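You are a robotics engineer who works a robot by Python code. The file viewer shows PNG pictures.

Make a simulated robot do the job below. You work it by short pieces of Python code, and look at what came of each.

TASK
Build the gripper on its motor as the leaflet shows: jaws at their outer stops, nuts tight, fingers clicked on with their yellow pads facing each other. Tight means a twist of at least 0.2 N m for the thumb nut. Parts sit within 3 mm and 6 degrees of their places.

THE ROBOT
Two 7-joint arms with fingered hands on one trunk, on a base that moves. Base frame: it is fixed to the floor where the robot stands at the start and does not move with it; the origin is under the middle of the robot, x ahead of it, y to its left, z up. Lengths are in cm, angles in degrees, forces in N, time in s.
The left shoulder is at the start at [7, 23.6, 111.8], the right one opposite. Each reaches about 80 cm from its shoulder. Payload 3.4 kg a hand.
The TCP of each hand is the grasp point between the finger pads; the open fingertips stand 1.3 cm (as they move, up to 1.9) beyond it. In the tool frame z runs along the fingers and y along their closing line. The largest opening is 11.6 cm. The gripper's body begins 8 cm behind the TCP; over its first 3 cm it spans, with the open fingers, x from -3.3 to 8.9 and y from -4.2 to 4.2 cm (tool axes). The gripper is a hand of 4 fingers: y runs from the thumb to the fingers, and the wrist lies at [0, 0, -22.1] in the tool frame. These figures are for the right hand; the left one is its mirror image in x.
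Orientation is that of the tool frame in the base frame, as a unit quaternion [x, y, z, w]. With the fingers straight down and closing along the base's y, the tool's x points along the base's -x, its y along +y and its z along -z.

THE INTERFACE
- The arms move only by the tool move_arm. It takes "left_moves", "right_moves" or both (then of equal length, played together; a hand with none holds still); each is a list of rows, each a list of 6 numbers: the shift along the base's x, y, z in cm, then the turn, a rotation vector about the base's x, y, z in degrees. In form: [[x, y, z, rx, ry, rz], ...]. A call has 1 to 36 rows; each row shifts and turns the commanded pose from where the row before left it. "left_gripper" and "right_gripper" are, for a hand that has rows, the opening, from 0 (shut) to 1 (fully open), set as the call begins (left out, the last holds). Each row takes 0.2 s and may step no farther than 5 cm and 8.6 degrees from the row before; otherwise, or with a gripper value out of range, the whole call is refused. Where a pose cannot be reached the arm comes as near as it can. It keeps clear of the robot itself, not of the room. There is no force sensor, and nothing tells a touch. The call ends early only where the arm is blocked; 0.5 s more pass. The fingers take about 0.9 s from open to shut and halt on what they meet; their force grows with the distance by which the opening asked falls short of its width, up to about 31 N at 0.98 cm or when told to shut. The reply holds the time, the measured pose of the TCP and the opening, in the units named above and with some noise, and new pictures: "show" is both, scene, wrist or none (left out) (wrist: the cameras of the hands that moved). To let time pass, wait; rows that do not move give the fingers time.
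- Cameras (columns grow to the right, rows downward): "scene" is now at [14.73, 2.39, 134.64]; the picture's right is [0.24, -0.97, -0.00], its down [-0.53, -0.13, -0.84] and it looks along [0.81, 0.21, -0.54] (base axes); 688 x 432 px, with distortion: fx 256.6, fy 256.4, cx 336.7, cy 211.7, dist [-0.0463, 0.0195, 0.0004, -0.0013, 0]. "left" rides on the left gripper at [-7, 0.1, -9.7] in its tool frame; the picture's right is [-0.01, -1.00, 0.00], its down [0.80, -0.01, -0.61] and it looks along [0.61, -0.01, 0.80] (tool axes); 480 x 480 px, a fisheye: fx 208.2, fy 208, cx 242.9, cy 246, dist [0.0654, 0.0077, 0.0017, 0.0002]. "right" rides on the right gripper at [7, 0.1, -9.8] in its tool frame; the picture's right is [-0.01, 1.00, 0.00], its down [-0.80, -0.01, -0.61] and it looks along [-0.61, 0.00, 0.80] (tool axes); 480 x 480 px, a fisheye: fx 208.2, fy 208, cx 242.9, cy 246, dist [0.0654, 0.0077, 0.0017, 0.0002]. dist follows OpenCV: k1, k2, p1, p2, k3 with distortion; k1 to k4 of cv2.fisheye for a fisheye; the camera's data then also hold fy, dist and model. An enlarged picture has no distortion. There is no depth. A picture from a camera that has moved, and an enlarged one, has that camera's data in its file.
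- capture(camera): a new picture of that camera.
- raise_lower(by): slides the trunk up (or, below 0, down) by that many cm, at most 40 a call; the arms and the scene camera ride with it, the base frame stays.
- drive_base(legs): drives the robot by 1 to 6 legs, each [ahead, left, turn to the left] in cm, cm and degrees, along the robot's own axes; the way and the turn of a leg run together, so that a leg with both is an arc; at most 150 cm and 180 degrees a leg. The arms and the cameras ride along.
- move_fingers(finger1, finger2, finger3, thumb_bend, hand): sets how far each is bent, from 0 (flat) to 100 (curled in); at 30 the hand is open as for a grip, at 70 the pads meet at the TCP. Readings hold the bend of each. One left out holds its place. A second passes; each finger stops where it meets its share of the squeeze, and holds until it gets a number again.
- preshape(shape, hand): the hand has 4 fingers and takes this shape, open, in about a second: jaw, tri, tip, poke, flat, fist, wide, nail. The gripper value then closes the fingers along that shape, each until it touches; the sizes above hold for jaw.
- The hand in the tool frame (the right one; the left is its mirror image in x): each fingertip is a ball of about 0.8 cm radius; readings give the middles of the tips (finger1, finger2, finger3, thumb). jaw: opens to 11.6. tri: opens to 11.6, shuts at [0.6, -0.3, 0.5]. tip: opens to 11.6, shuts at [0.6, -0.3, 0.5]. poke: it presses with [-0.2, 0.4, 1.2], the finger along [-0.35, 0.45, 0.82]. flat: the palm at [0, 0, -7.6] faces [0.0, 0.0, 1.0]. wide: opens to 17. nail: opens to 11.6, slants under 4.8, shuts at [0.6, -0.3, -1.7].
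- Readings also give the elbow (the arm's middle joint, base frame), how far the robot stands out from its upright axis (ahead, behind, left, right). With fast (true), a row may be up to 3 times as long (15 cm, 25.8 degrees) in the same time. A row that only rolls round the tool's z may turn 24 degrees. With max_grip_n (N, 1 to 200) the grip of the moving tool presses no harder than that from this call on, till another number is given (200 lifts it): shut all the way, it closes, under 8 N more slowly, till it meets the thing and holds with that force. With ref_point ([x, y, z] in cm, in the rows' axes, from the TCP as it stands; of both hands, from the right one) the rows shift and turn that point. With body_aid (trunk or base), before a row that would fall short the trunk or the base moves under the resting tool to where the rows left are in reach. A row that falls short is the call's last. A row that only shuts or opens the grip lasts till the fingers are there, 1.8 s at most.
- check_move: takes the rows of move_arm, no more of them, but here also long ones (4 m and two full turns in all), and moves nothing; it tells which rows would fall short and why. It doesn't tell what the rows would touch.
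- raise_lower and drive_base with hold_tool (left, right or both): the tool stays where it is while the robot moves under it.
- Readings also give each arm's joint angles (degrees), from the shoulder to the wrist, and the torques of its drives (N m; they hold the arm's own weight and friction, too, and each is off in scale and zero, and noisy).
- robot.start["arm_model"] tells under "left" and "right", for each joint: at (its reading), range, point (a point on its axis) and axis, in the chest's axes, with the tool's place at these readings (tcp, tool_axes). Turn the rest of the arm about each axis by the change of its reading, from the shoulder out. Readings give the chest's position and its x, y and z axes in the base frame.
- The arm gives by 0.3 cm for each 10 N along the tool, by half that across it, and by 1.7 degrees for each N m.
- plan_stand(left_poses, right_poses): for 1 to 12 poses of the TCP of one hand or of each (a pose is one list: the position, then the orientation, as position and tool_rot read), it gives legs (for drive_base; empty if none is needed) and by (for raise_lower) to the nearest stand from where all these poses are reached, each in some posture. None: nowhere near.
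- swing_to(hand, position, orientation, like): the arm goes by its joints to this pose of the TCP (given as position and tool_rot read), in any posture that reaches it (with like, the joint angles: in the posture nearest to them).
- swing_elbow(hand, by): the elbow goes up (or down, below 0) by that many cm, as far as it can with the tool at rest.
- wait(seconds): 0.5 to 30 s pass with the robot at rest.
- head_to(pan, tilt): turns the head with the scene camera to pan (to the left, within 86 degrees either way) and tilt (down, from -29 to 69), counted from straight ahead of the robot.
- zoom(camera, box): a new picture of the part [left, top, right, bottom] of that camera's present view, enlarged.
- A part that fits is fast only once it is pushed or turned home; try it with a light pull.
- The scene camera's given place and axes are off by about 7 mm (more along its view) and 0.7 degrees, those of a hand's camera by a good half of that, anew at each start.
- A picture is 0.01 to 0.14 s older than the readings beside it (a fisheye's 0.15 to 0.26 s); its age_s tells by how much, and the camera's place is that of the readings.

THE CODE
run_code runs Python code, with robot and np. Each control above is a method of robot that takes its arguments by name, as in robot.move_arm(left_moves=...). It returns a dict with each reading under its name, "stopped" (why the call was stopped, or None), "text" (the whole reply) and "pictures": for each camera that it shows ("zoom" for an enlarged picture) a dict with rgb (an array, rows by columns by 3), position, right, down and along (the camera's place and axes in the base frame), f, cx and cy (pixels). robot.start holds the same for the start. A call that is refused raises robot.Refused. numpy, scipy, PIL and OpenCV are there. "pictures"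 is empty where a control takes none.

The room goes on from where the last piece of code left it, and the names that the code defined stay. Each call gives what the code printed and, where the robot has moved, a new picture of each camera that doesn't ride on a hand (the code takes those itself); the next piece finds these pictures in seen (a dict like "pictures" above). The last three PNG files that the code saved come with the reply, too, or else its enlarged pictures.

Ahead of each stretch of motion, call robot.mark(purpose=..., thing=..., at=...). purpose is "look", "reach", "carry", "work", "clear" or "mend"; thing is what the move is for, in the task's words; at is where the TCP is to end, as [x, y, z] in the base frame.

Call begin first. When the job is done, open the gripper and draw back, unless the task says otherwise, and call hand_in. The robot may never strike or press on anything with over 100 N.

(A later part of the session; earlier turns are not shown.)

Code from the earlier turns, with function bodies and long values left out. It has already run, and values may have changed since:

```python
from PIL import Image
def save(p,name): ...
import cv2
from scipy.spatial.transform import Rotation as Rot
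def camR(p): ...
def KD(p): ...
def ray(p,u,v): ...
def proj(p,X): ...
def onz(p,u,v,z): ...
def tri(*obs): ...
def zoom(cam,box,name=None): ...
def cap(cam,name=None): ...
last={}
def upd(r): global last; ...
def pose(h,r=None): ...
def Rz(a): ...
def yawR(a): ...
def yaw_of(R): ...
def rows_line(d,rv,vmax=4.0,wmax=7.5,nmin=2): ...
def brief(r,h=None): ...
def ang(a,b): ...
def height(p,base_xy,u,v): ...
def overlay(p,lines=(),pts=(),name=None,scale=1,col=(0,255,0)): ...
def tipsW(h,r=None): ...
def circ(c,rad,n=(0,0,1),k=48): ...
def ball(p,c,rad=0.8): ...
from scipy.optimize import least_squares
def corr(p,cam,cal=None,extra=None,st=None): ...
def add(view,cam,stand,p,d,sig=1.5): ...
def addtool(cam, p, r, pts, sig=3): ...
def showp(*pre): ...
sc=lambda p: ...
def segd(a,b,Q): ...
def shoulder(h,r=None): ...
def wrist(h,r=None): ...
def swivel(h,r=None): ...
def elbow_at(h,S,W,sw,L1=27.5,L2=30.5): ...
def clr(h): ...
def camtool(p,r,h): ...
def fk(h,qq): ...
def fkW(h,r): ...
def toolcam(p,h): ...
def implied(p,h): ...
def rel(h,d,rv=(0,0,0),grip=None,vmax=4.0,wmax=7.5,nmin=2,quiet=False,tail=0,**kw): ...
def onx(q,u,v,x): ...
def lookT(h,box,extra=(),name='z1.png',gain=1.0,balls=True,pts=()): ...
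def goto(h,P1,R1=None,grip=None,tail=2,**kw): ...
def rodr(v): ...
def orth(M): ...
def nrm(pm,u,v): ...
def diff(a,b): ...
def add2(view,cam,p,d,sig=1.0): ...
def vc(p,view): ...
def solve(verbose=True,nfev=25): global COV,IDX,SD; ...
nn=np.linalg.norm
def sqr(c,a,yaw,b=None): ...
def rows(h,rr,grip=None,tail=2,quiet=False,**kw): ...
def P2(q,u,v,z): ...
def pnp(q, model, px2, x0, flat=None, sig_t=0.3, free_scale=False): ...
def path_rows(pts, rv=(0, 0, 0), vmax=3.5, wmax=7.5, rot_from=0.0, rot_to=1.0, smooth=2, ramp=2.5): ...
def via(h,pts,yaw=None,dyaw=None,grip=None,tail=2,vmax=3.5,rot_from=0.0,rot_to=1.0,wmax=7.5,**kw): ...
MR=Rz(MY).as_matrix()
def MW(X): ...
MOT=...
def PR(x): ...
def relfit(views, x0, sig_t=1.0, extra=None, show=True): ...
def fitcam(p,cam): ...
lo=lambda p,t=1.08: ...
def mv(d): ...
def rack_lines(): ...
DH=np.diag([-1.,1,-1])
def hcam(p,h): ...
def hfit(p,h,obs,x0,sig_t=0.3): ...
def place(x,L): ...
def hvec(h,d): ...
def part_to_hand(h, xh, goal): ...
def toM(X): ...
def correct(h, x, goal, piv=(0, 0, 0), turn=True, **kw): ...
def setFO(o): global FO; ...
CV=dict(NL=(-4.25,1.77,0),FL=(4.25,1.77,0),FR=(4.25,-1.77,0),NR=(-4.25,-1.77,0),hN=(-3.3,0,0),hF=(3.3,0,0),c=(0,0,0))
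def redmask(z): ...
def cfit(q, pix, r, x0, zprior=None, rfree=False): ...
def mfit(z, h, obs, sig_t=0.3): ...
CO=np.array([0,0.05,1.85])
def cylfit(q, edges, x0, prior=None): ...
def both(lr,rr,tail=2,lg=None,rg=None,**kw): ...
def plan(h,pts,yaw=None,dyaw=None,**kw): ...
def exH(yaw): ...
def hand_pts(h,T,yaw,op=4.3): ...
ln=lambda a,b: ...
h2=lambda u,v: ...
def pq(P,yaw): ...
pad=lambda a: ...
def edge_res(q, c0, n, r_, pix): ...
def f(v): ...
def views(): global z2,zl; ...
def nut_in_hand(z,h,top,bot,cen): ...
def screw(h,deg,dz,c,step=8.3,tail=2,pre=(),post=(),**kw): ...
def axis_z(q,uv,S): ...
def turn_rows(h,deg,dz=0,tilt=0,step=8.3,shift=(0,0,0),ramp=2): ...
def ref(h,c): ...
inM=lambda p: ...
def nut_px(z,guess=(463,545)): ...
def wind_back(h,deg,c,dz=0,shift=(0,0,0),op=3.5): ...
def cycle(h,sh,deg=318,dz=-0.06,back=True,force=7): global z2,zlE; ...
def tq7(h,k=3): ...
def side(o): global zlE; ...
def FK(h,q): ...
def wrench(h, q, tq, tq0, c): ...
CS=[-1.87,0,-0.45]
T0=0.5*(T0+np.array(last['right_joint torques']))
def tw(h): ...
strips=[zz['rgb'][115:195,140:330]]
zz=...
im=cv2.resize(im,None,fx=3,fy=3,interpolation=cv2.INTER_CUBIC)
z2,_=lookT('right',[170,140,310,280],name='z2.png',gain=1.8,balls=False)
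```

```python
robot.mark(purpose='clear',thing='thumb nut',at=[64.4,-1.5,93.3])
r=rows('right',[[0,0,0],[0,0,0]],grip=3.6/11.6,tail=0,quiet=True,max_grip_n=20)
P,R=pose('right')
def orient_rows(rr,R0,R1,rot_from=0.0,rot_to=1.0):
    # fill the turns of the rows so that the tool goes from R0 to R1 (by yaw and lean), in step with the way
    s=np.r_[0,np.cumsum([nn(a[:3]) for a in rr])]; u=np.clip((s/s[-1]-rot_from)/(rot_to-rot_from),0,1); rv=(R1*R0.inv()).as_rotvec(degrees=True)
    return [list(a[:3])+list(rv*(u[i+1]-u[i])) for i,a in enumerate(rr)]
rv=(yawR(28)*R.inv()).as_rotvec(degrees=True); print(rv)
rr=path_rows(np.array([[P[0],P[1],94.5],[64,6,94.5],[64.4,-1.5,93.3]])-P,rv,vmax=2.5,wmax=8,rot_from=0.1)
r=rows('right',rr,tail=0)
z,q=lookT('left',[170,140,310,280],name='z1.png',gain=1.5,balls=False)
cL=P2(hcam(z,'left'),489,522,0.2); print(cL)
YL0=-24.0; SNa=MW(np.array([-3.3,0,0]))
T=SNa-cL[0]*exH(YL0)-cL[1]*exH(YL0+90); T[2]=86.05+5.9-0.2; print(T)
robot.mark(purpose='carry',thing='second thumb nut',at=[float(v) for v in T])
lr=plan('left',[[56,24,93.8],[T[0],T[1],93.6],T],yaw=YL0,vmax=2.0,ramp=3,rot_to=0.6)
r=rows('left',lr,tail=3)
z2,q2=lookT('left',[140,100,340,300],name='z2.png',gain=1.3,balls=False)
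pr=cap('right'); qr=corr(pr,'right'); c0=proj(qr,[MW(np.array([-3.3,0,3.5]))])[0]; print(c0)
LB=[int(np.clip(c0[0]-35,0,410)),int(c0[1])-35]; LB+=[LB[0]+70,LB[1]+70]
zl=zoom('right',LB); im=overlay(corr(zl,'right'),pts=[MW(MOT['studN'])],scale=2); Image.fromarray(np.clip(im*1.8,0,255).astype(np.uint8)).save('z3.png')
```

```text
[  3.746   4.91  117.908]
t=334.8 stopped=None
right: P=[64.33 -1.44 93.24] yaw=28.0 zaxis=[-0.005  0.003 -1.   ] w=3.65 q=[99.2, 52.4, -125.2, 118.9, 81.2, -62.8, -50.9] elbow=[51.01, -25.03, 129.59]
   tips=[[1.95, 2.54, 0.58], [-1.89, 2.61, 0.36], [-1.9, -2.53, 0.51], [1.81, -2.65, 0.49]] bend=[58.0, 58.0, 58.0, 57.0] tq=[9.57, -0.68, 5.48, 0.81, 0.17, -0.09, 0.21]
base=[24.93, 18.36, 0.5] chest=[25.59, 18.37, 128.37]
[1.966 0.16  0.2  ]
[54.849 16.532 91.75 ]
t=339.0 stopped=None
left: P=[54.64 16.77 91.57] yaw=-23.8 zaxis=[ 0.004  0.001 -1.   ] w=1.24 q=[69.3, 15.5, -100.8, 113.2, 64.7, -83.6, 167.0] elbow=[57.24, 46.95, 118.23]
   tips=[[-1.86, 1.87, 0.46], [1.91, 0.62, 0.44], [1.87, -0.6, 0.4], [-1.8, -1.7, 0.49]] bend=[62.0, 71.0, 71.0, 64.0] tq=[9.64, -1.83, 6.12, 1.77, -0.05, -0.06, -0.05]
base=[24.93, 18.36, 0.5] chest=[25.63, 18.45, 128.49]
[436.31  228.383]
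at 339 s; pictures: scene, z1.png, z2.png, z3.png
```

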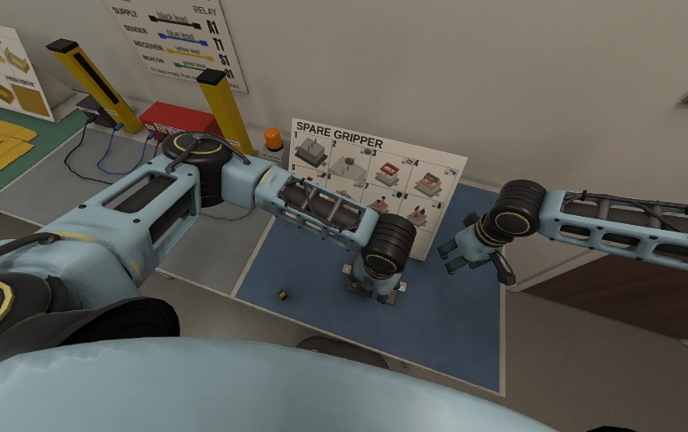

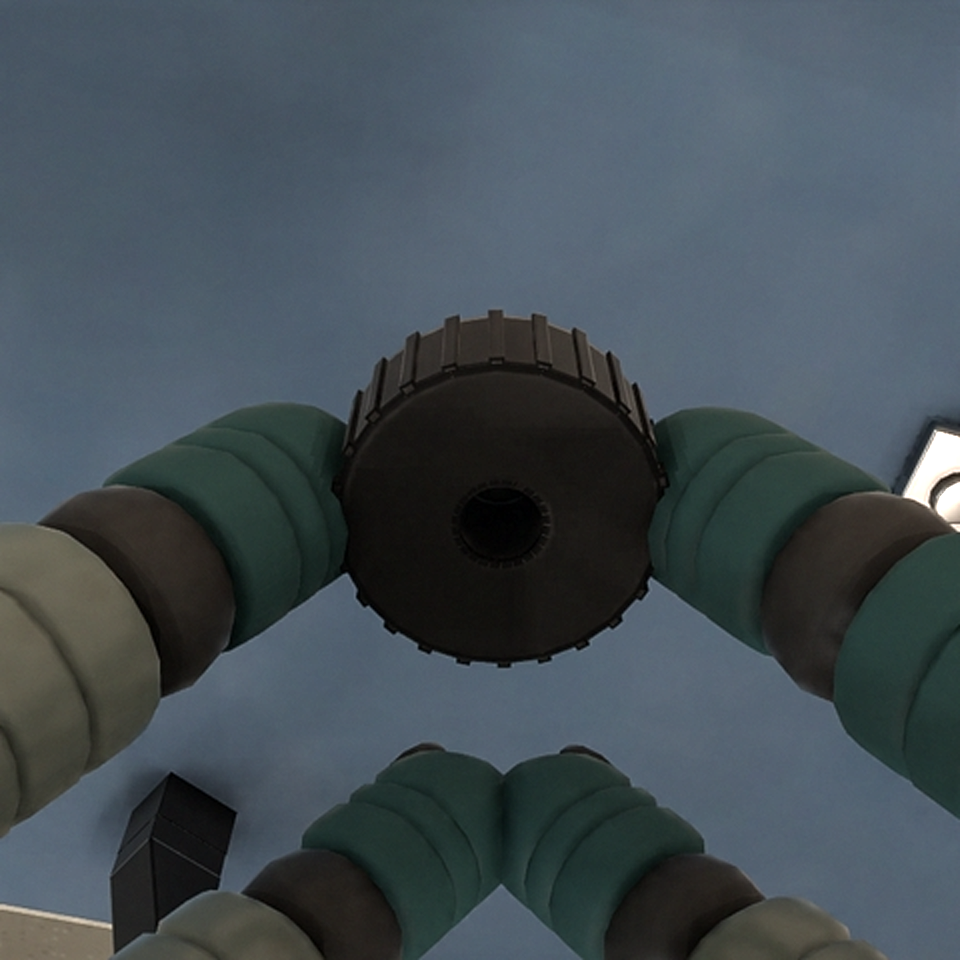

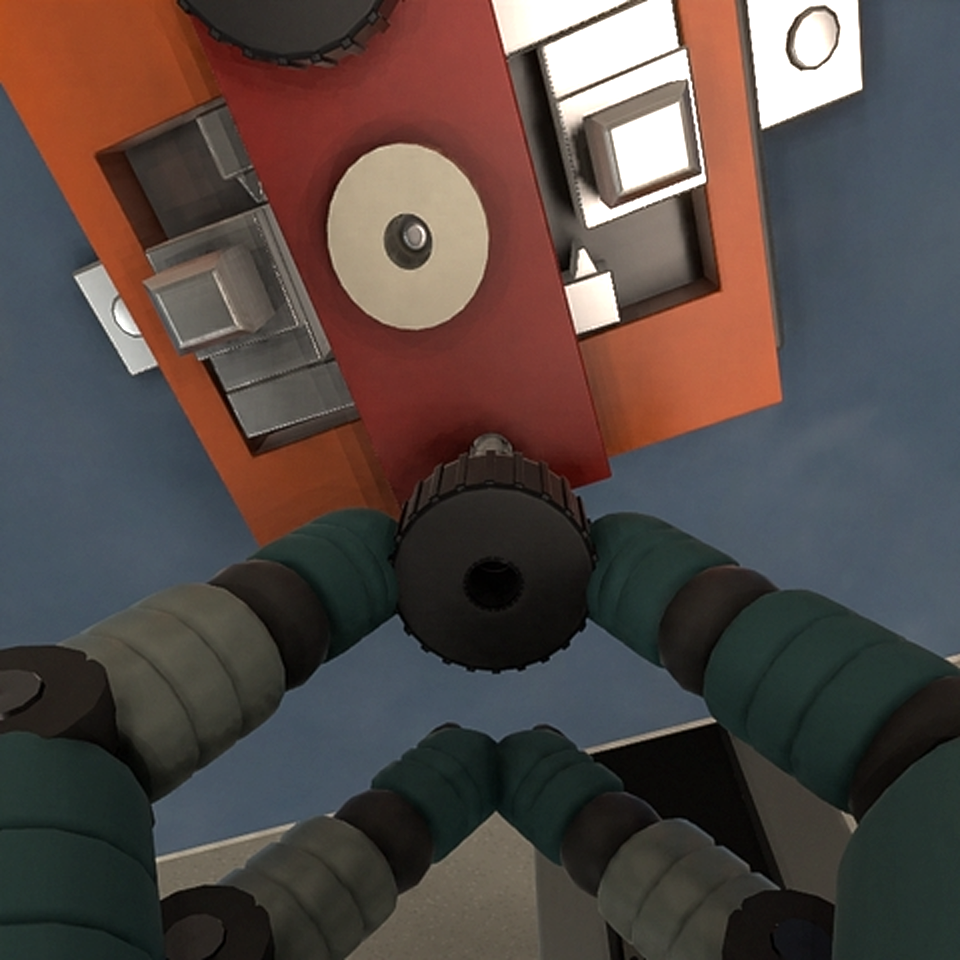

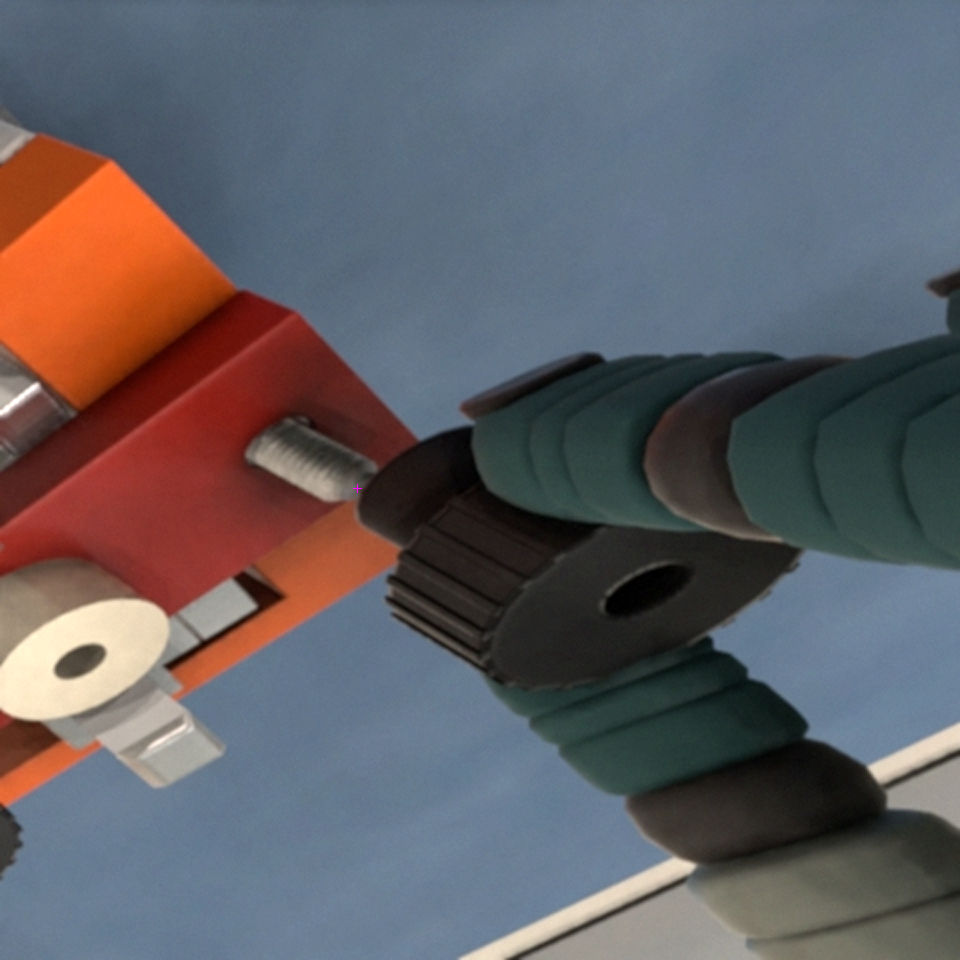

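```python
MOT['cNRb']=tuple(np.array(CV['NRb'])+CO)
moT=[('bush',(409,241),1.5),('fNR',(782,402),1),('wNR',(721,291),1),('wFL',(96,153),1),('wNL',(252,456),1),('cNR',(611,477),1.5),((-3.3,0,1.85),(491,455),2)]
moS=[('fNR',(110,160),2),('fNRb',(40,134),2),('cNR',(296,311),2),('cNRb',(245,290),2),('bush',(80,661),2),('wNL',(286,598),3),((-3.3,0,1.85),(281,443),2)]
x=relfit([(z2,'left',moT,[((0,0,0),(494,583))]),(zl,'right',moS,[((0,0,0),(648,589),2)])],[-3.3,0,5.8,0,0,0])
qf=fitcam(zl,'right'); qg=fitcam(z2,'left')
def f(v):
    C=MW(v[:3]); n=MR@Rot.from_rotvec([v[3],v[4],0],degrees=True).apply([0,0,1]); rh,th,rb,hh=1.315,1.12,0.736,2.29
    e=edge_res(qf,C-hh*n,n,rb,[(357,505),(368,482),(400,455),(440,433),(470,427)])
    e+=edge_res(qf,C,n,rh,[(493,650),(510,680),(560,687),(640,672),(795,560),(765,594),(530,585)])
    e+=[2*a for a in edge_res(qg,C,n,rh,[(492,486),(497,668),(420,515),(567,510),(420,640),(570,638)])]
    e+=[2*a for a in edge_res(qg,C-th*n,n,rh+0.04,[(491,452)])]
    e+=list(2*proj(qf,[C])[0]+.5-[648,589])+list(2*(2*proj(qg,[C])[0]+.5-[494,583]))
    return np.r_[e,v[3:5]/1.5]
s_=least_squares(f,np.r_[x[:3],0,0],loss='soft_l1',f_scale=3); v=s_.x; print(v,np.round(s_.fun))
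C=MW(v[:3]); n=MR@Rot.from_rotvec([v[3],v[4],0],degrees=True).apply([0,0,1]); print('foot centre',toM(C-2.29*n))
im=overlay(qf,[circ(C,1.315,n),circ(C-2.29*n,0.736,n),circ(MW(np.array([-3.3,0,3.02])),0.21),circ(MW(np.array([-3.3,0,1.85])),0.3)],scale=2); Image.fromarray(np.clip(im*1.8,0,255).astype(np.uint8)).save('z1.png')
```

```text
left res(2x px) [[-1, 0], [0, 0], [-1, 0], [-1, 0], [1, 0], [1, -2], [4, -2], [0, 1]]
right res(2x px) [[4, 0], [5, 1], [-1, 2], [-6, -1], [2, 2], [3, -1], [-3, -4], [-1, 1]]
part [-3.655  0.123  5.644  0.    -0.     0.   ] +- [ 0.038  0.039  0.065  1.     1.    10.   ]
cams [ 0.125 -0.071  0.16   0.021  0.047 -0.084  0.207  0.016  0.204  0.028 -0.078  0.02 ]
[-3.666  0.119  5.647  0.518 -1.213] [-3. -1. -2.  0.  1. -1. -0. -1.  3. -2. -1. -1. -0. -1. -0.  3. -1. -1. -6.  1. -0.  1.  3.  0. -1.]
foot centre [-3.617  0.14   3.358]
at 339 s; pictures: z1.png
```

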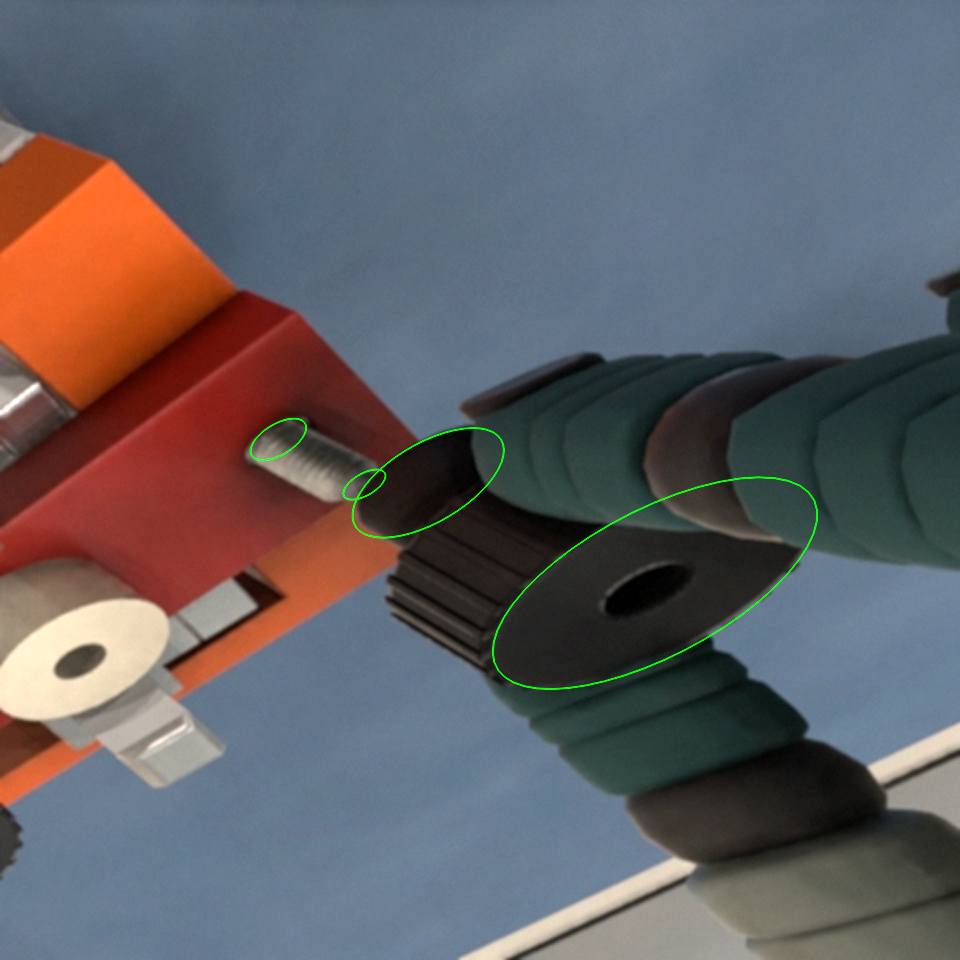

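```python
d=mv(np.array([0.33,-0.14,0]))
r=rows('left',[[d[0]*.6,d[1]*.6,-0.05],[d[0]*.4,d[1]*.4,-0.1],[0,0,-0.1]],tail=3)
def views2():
    global z2,zl
    z2,_=lookT('left',[140,100,340,300],name='z2.png',gain=1.3,balls=False)
    zl=zoom('right',LB); im=overlay(fitcam(zl,'right'),[circ(MW(np.array([-3.3,0.0,zz_])),0.736) for zz_ in ZL],scale=2); Image.fromarray(np.clip(im*1.8,0,255).astype(np.uint8)).save('z1.png')
ZL=(3.1,); views2()
```

```text
t=340.3 stopped=None
left: P=[54.97 16.76 91.36] yaw=-23.8 zaxis=[ 0.004  0.001 -1.   ] w=1.24 q=[69.1, 15.2, -100.8, 112.2, 64.7, -83.3, 166.4] elbow=[57.08, 46.63, 118.3]
   tips=[[-1.86, 1.87, 0.46], [1.91, 0.62, 0.44], [1.87, -0.6, 0.4], [-1.8, -1.7, 0.49]] bend=[62.0, 71.0, 71.0, 64.0] tq=[10.32, -1.49, 6.29, 2.37, -0.01, -0.02, -0.08]
base=[24.93, 18.36, 0.5] chest=[25.63, 18.43, 128.49]
at 340 s; pictures: scene, z2.png, z1.png
```

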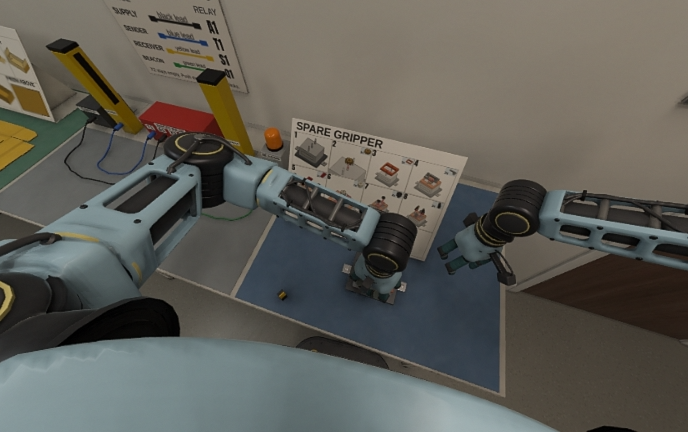

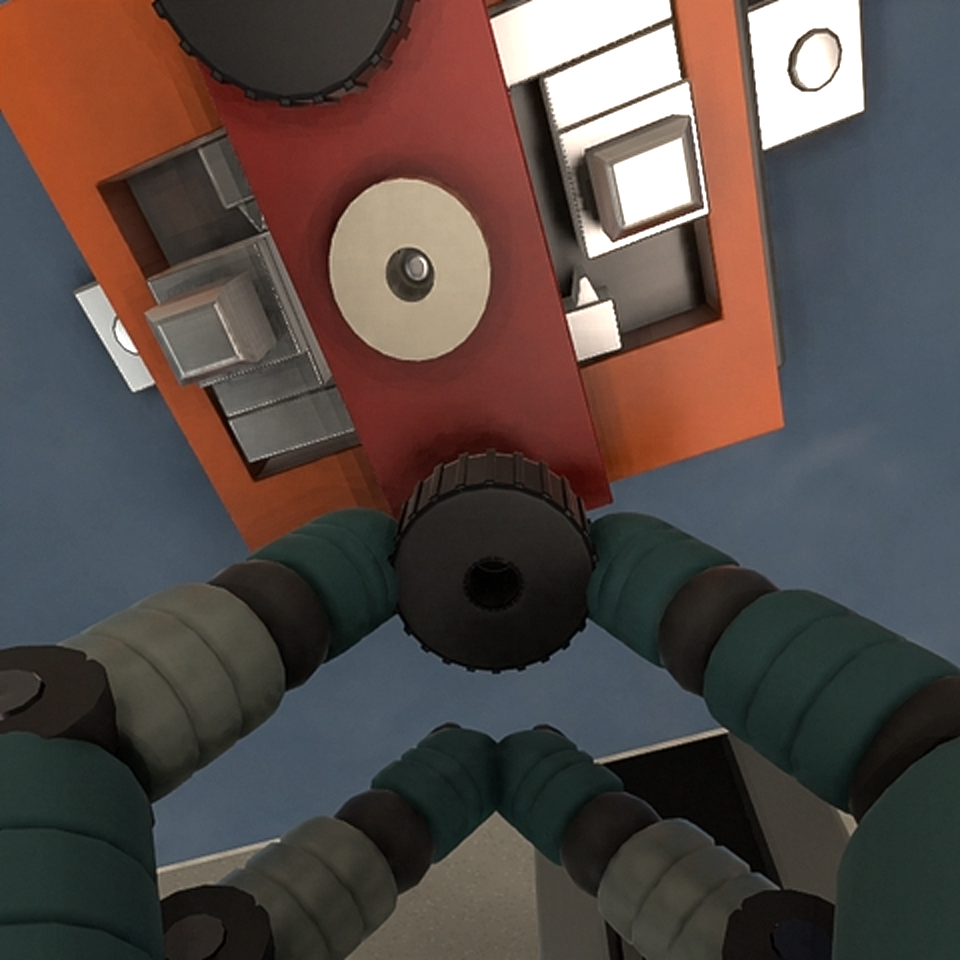

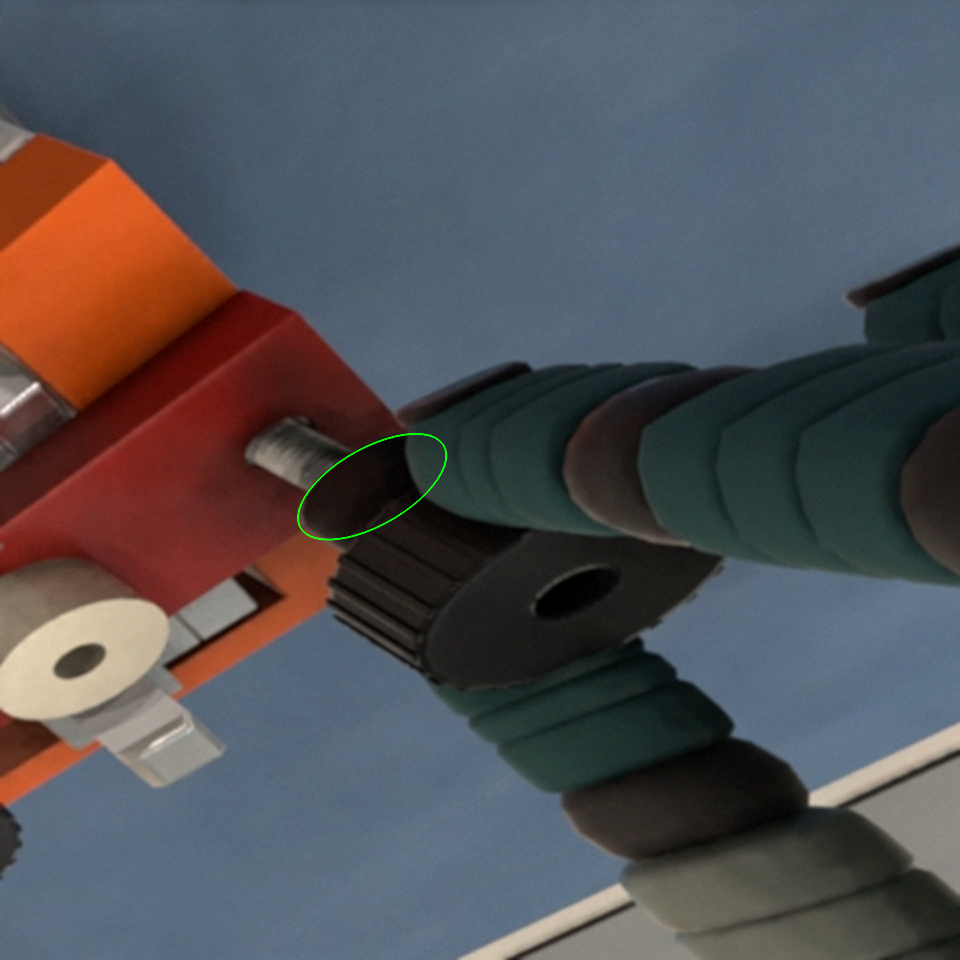

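```python
moT=[('bush',(410,274),1.5),('fNR',(786,428),1),('wNR',(723,319),1),('wFL',(96,184),1),('wNL',(253,481),1),('cNR',(613,502),1.5)]
x=relfit([(z2,'left',moT,[((0,0,0),(494,583))]),(zl,'right',moS,[((0,0,0),(578,592),2)])],[-3.3,0,5.4,0,0,0])
T0=np.array(last['left_joint torques'])
if abs(x[0]+3.33)<0.1 and abs(x[1])<0.1:
    dz=x[2]-4.62
    r=rows('left',[[0,0,-dz*a] for a in (0.15,0.2,0.25,0.25,0.15)],tail=3)
    ZL=(1.85,2.32); views2()
    print(wrench('left',last['left_joint angles'],last['left_joint torques'],T0,[1.9,0,-0.45]))
```

```text
left res(2x px) [[0, 0], [-2, 0], [0, 0], [0, -1], [1, 0], [1, -1], [0, 1]]
right res(2x px) [[4, 0], [5, 1], [-1, 1], [-6, -1], [3, 2], [3, -1], [-3, -4], [-2, 1]]
part [-3.323  0.043  5.357  0.    -0.     0.   ] +- [ 0.039  0.039  0.066  1.     1.    10.   ]
cams [ 0.049 -0.062  0.264  0.029 -0.022 -0.015  0.218  0.019  0.216  0.04  -0.075  0.031]
t=342.0 stopped=None
left: P=[55.13 16.78 90.58] yaw=-23.8 zaxis=[ 0.004  0.001 -1.   ] w=1.24 q=[68.4, 15.0, -101.4, 111.2, 63.8, -82.5, 165.9] elbow=[57.02, 46.77, 117.87]
   tips=[[-1.86, 1.87, 0.46], [1.91, 0.62, 0.44], [1.87, -0.6, 0.4], [-1.8, -1.7, 0.49]] bend=[62.0, 71.0, 71.0, 64.0] tq=[10.66, -1.03, 6.32, 1.93, -0.1, -0.24, -0.12]
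base=[24.93, 18.36, 0.5] chest=[25.61, 18.42, 128.49]
(array([ 0.673,  0.892,  0.163, -0.057]), array([-0.1, -0.1, -0.4,  0.8, -0.4, -0.1,  0.1]))
at 342 s; pictures: scene, z2.png, z1.png
```

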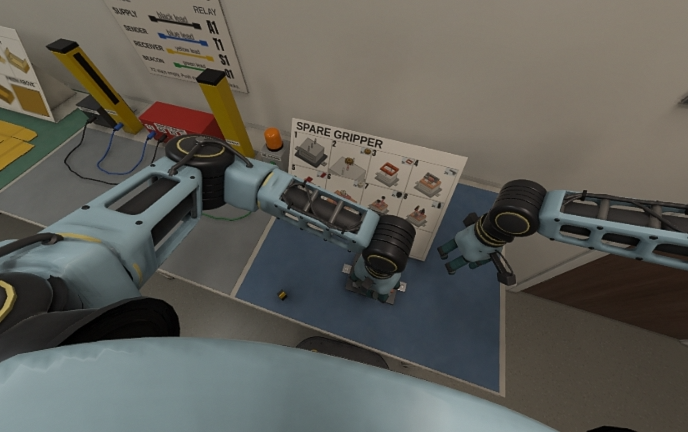

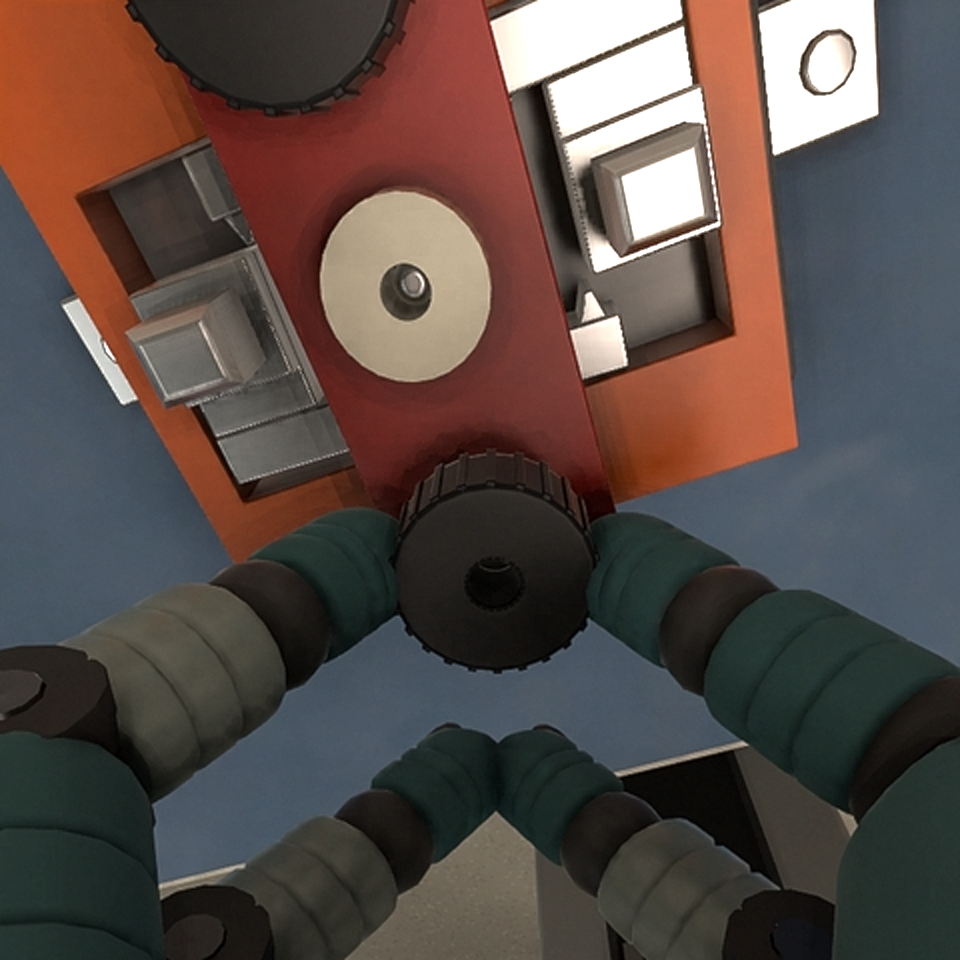

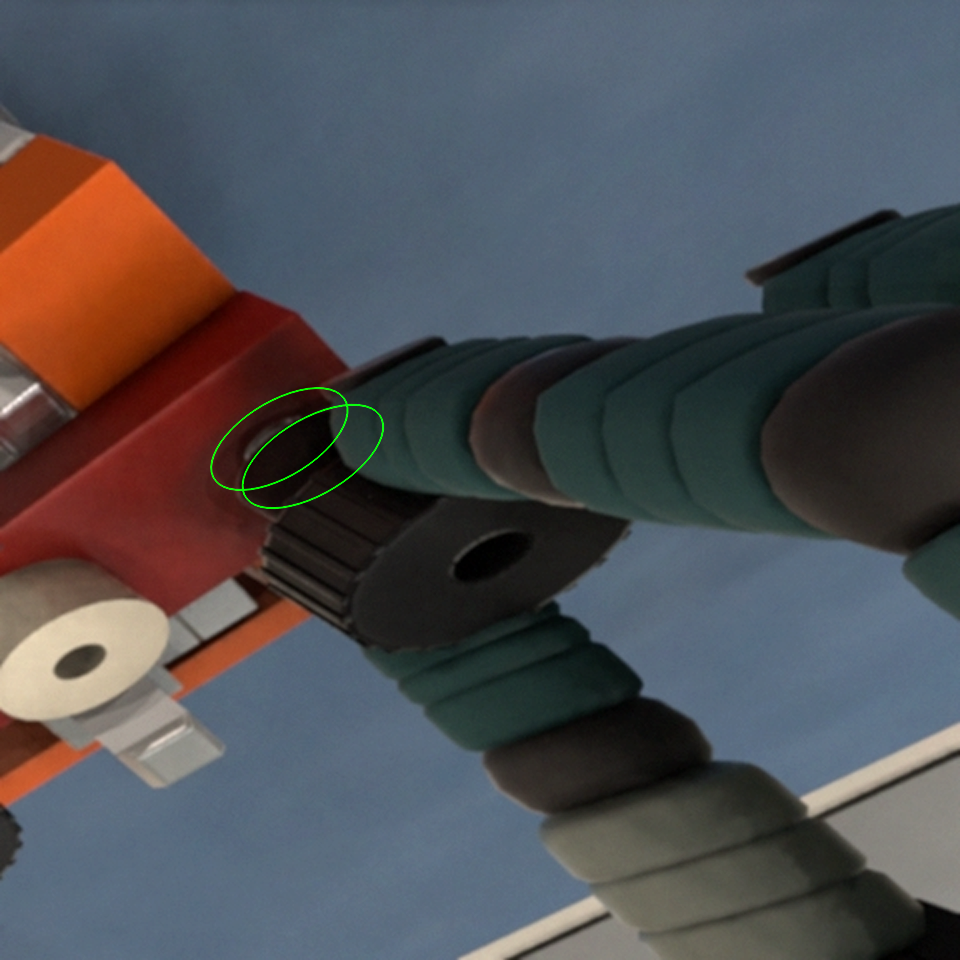

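```python
robot.mark(purpose='work',thing='second thumb nut',at=[57.4,17.7,90.45])
CS=[1.88,0.04,-0.45]; SFa=SNa
T0=np.array([10.3,-1.4,6.25,2.0,-0.04,-0.05,-0.07])
r=rows('left',turn_rows('left',-90,dz=-0.15,step=8.3),tail=2,ref_point=ref('left',CS))
print(tw('left')); ZL=(1.85,2.3); views2()
```

```text
t=344.9 stopped=None
left: P=[57.5  17.86 90.46] yaw=-113.7 zaxis=[ 0.  0. -1.] w=1.23 q=[79.1, 14.6, -109.3, 108.5, 72.3, -73.0, 74.3] elbow=[58.69, 46.82, 122.67]
   tips=[[-1.86, 1.87, 0.46], [1.91, 0.62, 0.44], [1.87, -0.6, 0.4], [-1.8, -1.7, 0.49]] bend=[62.0, 71.0, 71.0, 64.0] tq=[11.14, -2.29, 7.5, 1.5, 0.07, 0.6, -0.08]
base=[24.93, 18.37, 0.5] chest=[25.57, 18.44, 128.44]
[-0.209 -2.604  1.297 -0.006]
at 345 s; pictures: scene, z2.png, z1.png
```

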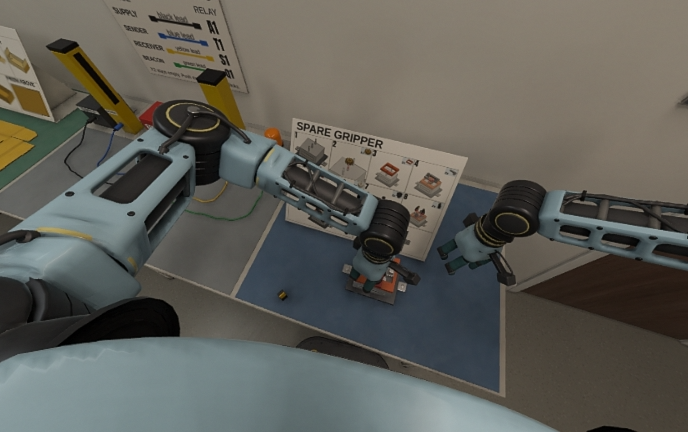

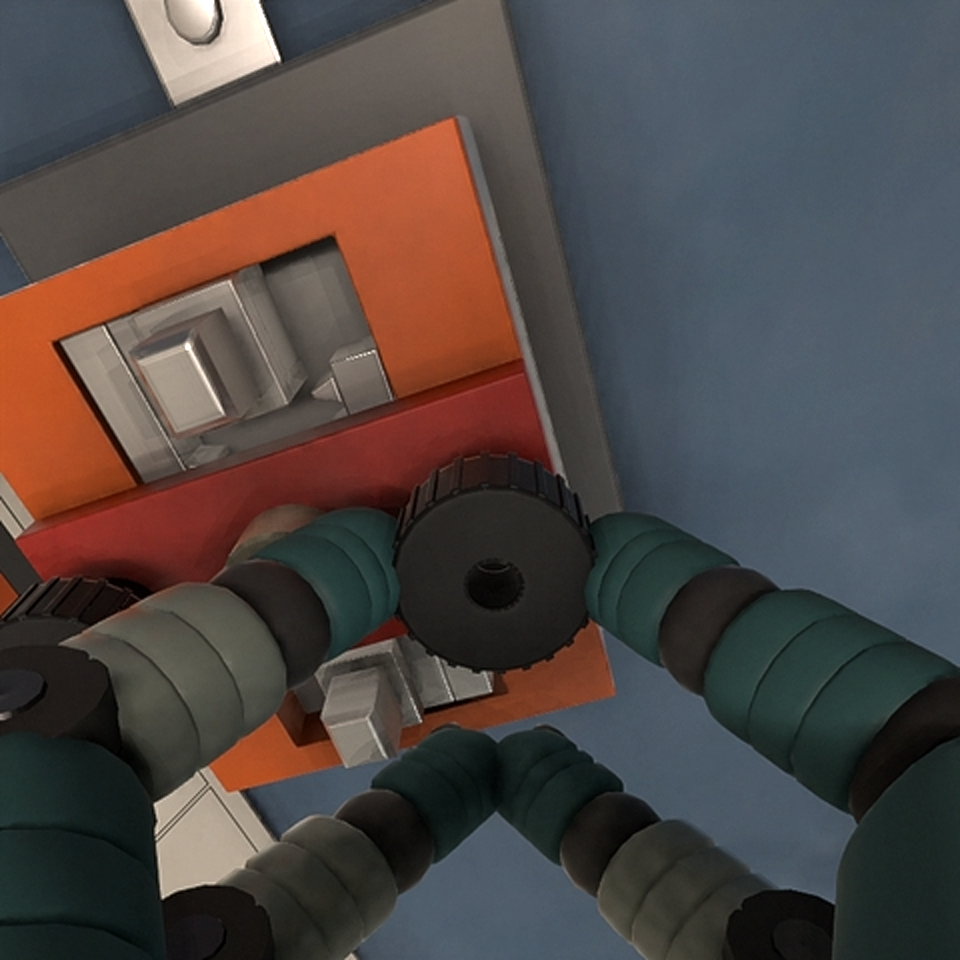

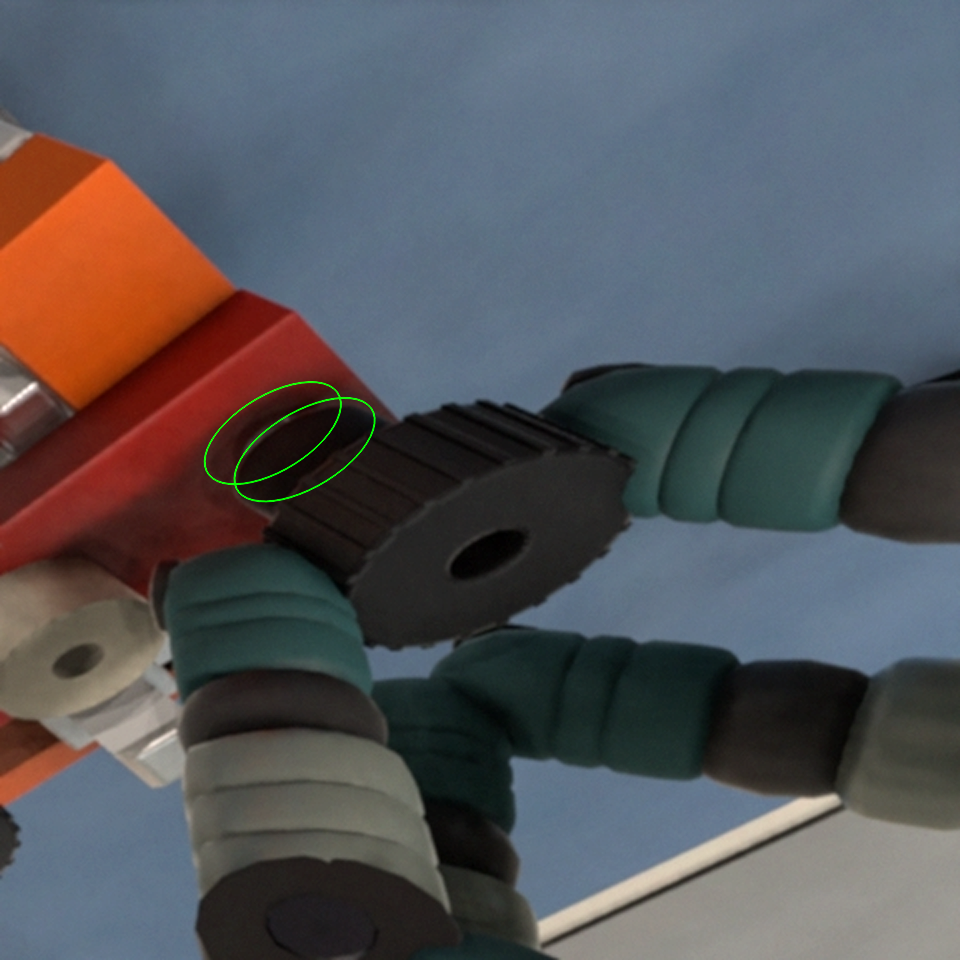

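```python
obs=[('fNR',(456,118)),('wNR',(335,235)),('wFR',(52,342)),('fNL',(616,694)),('fFL',(227,791)),('cNR',(526,373))]
xm=mfit(z2,'left',obs); print('pinch',inM(CS),'idle',inM([-1.9,0,-0.4]))
qh=hcam(z2,'left'); 
for zt in (4.5,4.6,4.7): print(zt,2*proj(qh,[xm[:3]+PR(xm)@[-3.3,0,zt]])+.5)
```

```text
expected [  1.048   3.189  -4.41    0.      0.    109.169]
pose [  0.968   3.198  -4.298  -0.185  -0.022 107.935] +- [0.015 0.016 0.041 0.25  0.259 0.151] rms 0.47
res [[0, 0], [1, -1], [0, 0], [0, 1], [1, 1], [-2, -1]]
pinch [-3.284  0.093  3.85 ] idle [-2.158  3.701  3.911]
4.5 [[496.815 584.168]]
4.6 [[496.842 587.905]]
4.7 [[496.869 591.7  ]]
at 345 s; pictures: none, as the robot has not moved
```

```python
def turn_rows(h,deg,dz=0,tilt=0,step=8.3,shift=(0,0,0),ramp=2,tfrac=1/3):
    P,R=pose(h); s=1 if h=='left' else -1
    n=int(np.ceil(abs(deg)/step))+ramp-1; k=np.arange(1,n+1); w=np.minimum(np.minimum(k,k[::-1])/ramp,1.0); w/=w.sum(); u=np.r_[0,np.cumsum(w)]
    ax=R.apply(DH@np.array([0,1.,0]))
    Rs=[Rot.from_rotvec([0,0,deg*a],degrees=True)*Rot.from_rotvec(ax*s*tilt*min(1,a/tfrac),degrees=True) for a in u]
    return [list(np.r_[(np.array(shift)+[0,0,dz])*w[i],(Rs[i+1]*Rs[i].inv()).as_rotvec(degrees=True)]) for i in range(n)]
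r=rows('left',turn_rows('left',-238,dz=0.02,tilt=5,step=10,ramp=3,tfrac=0.07),tail=2,ref_point=ref('left',CS),fast=True)
print(tw('left')); ZL=(1.85,); views2(); import shutil; shutil.copy('z1.png','z3.png')
q7=last['left_joint angles'][6]; back=166-q7; print(back)
r=rows('left',[[0,0,0]],grip=3.4/11.6,tail=0,quiet=True)
rr=turn_rows('left',back,step=17); n=len(rr)
for i in range(n): rr[i][2]+=0.1*(i<3)-0.1*(i>=n-3)
r=rows('left',rr,tail=3,ref_point=ref('left',CS),fast=True)
z2,_=lookT('left',[140,100,340,300],name='z2.png',gain=1.3,balls=False)
```

```text
t=350.7 stopped=None
left: P=[54.84 15.61 90.68] yaw=7.9 zaxis=[-0.087 -0.012 -0.996] w=1.16 q=[92.9, 4.8, -120.5, 107.3, 88.6, -58.6, -161.6] elbow=[59.71, 42.44, 128.39]
   tips=[[-1.86, 1.87, 0.46], [1.91, 0.62, 0.44], [1.87, -0.6, 0.4], [-1.86, -1.7, 0.45]] bend=[63.0, 71.0, 71.0, 64.0] tq=[10.64, 0.08, 6.06, 1.3, 0.63, -0.18, -0.1]
base=[24.93, 18.36, 0.5] chest=[25.75, 18.34, 128.18]
[-1.587  1.233  1.481 -0.003]
327.6
t=356.9 stopped=None
left: P=[55.13 16.65 90.77] yaw=-24.0 zaxis=[-0.082  0.038 -0.996] w=3.49 q=[71.5, 12.7, -102.7, 106.3, 72.5, -81.4, 162.4] elbow=[57.87, 45.39, 119.43]
   tips=[[-1.86, 2.39, 0.46], [1.94, 2.44, 0.39], [1.93, -2.43, 0.43], [-1.94, -2.51, 0.39]] bend=[58.0, 58.0, 59.0, 58.0] tq=[10.91, -0.77, 6.28, 2.1, 0.04, -0.02, -0.12]
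base=[24.93, 18.36, 0.5] chest=[25.67, 18.39, 128.58]
at 357 s; pictures: scene, z1.png, z3.png, z2.png
```

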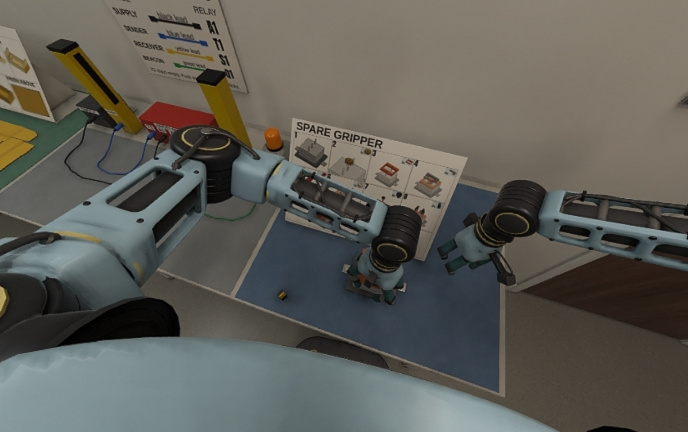

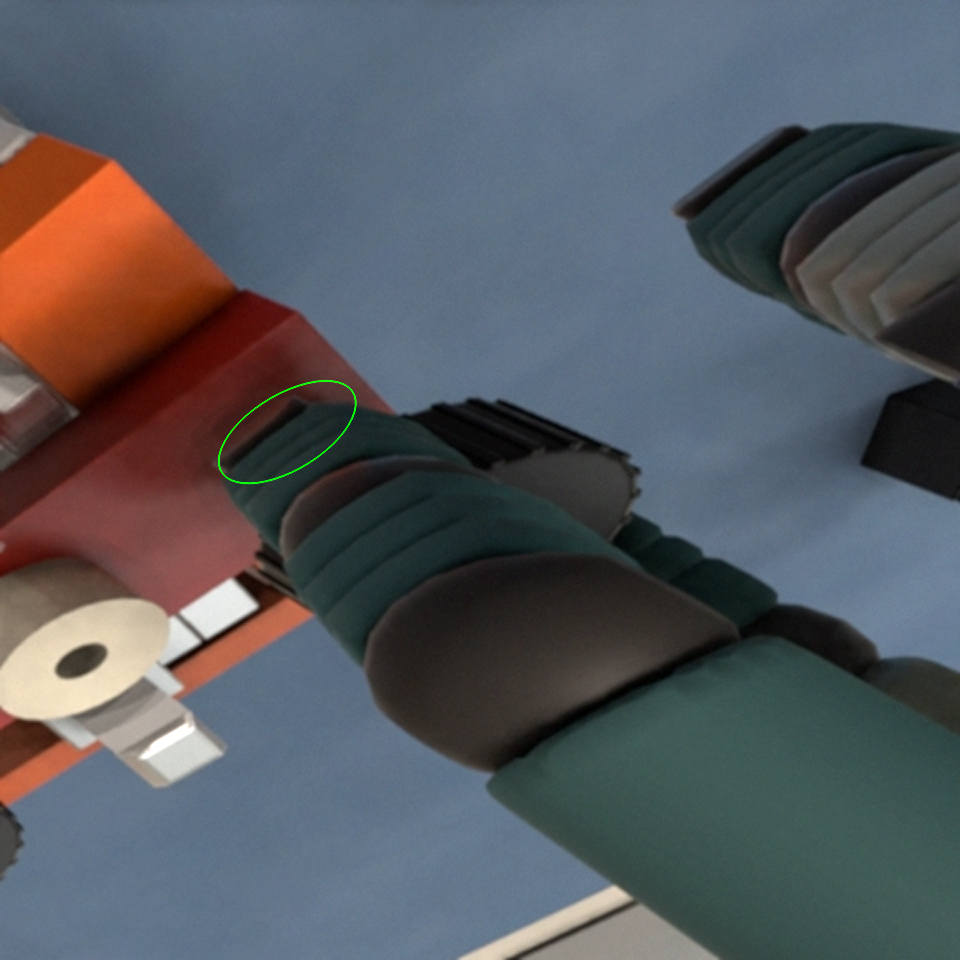

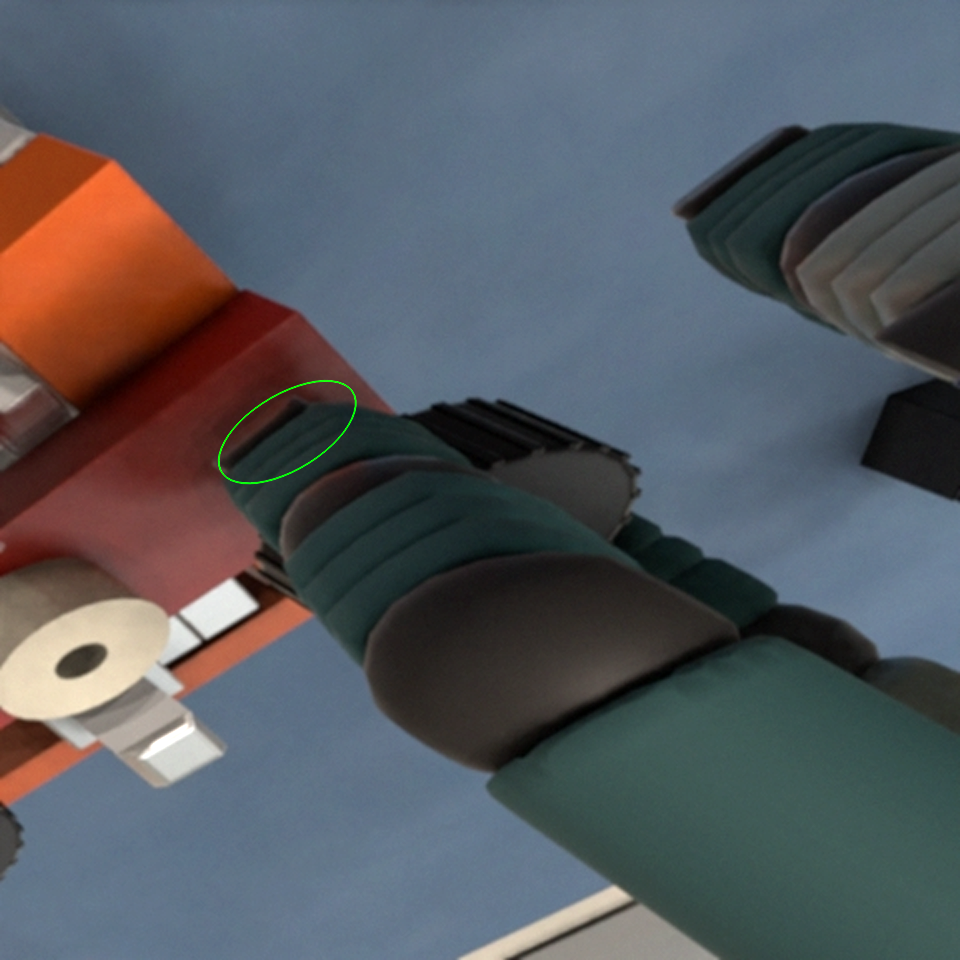

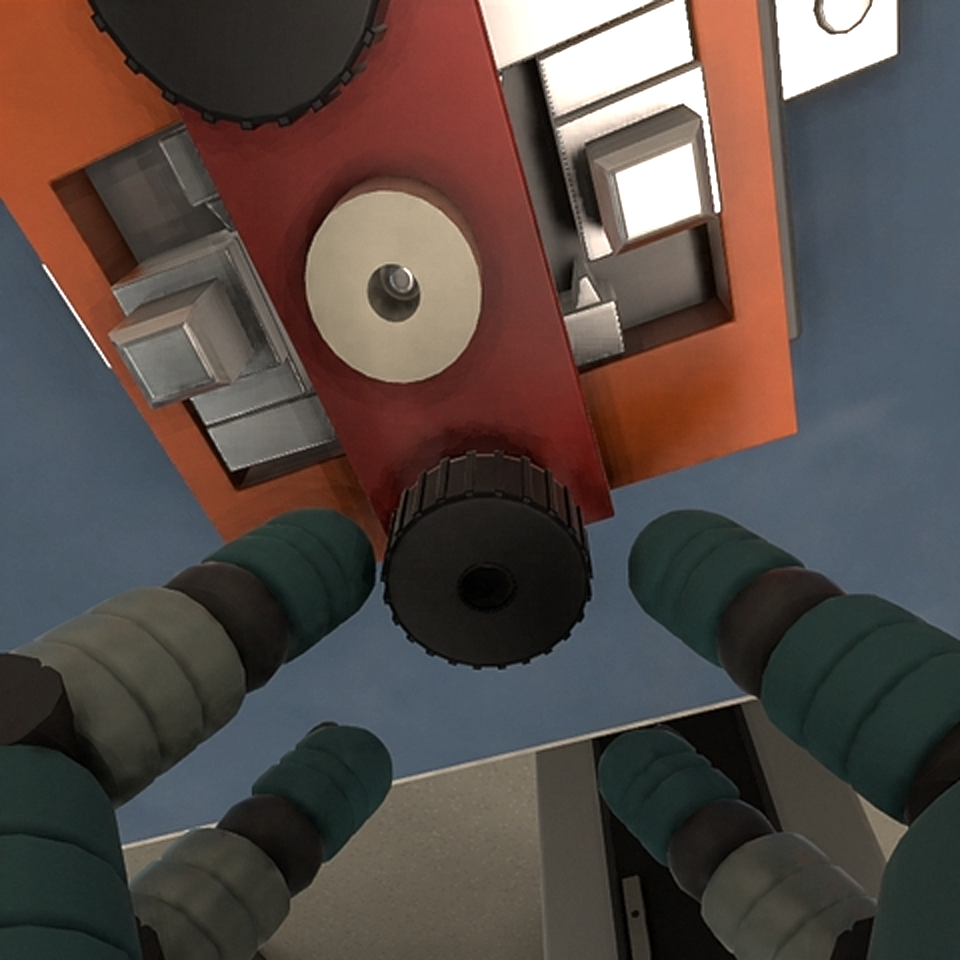

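```python
obs=[('bush',(394,293)),('fNR',(798,433)),('wNR',(735,320)),('wFL',(50,182)),('wNL',(237,490)),('cNR',(613,516))]
xm=mfit(z2,'left',obs); print('pinch',inM(CS),'idle',inM([-1.9,0,-0.4]))
qh=hcam(z2,'left')
for zt in (4.4,4.5,4.6): print(zt,2*proj(qh,[xm[:3]+PR(xm)@[-3.3,0,zt]])+.5)
zl=zoom('right',LB); Image.fromarray(np.clip(overlay(zl,scale=2)*1.8,0,255).astype(np.uint8)).save('z1.png')
```

```text
expected [ 5.273  1.037 -4.263 -1.801 -4.85  19.614]
pose [ 5.385  1.218 -4.002 -1.901 -4.821 19.455] +- [0.014 0.013 0.035 0.247 0.257 0.156] rms 0.51
res [[0, 0], [-1, 1], [-1, 1], [0, -1], [0, 1], [2, -2]]
pinch [-3.386 -0.067  3.85 ] idle [-6.945  1.147  4.241]
4.4 [[490.606 586.183]]
4.5 [[490.547 590.471]]
4.6 [[490.487 594.82 ]]
at 357 s; pictures: z1.png
```

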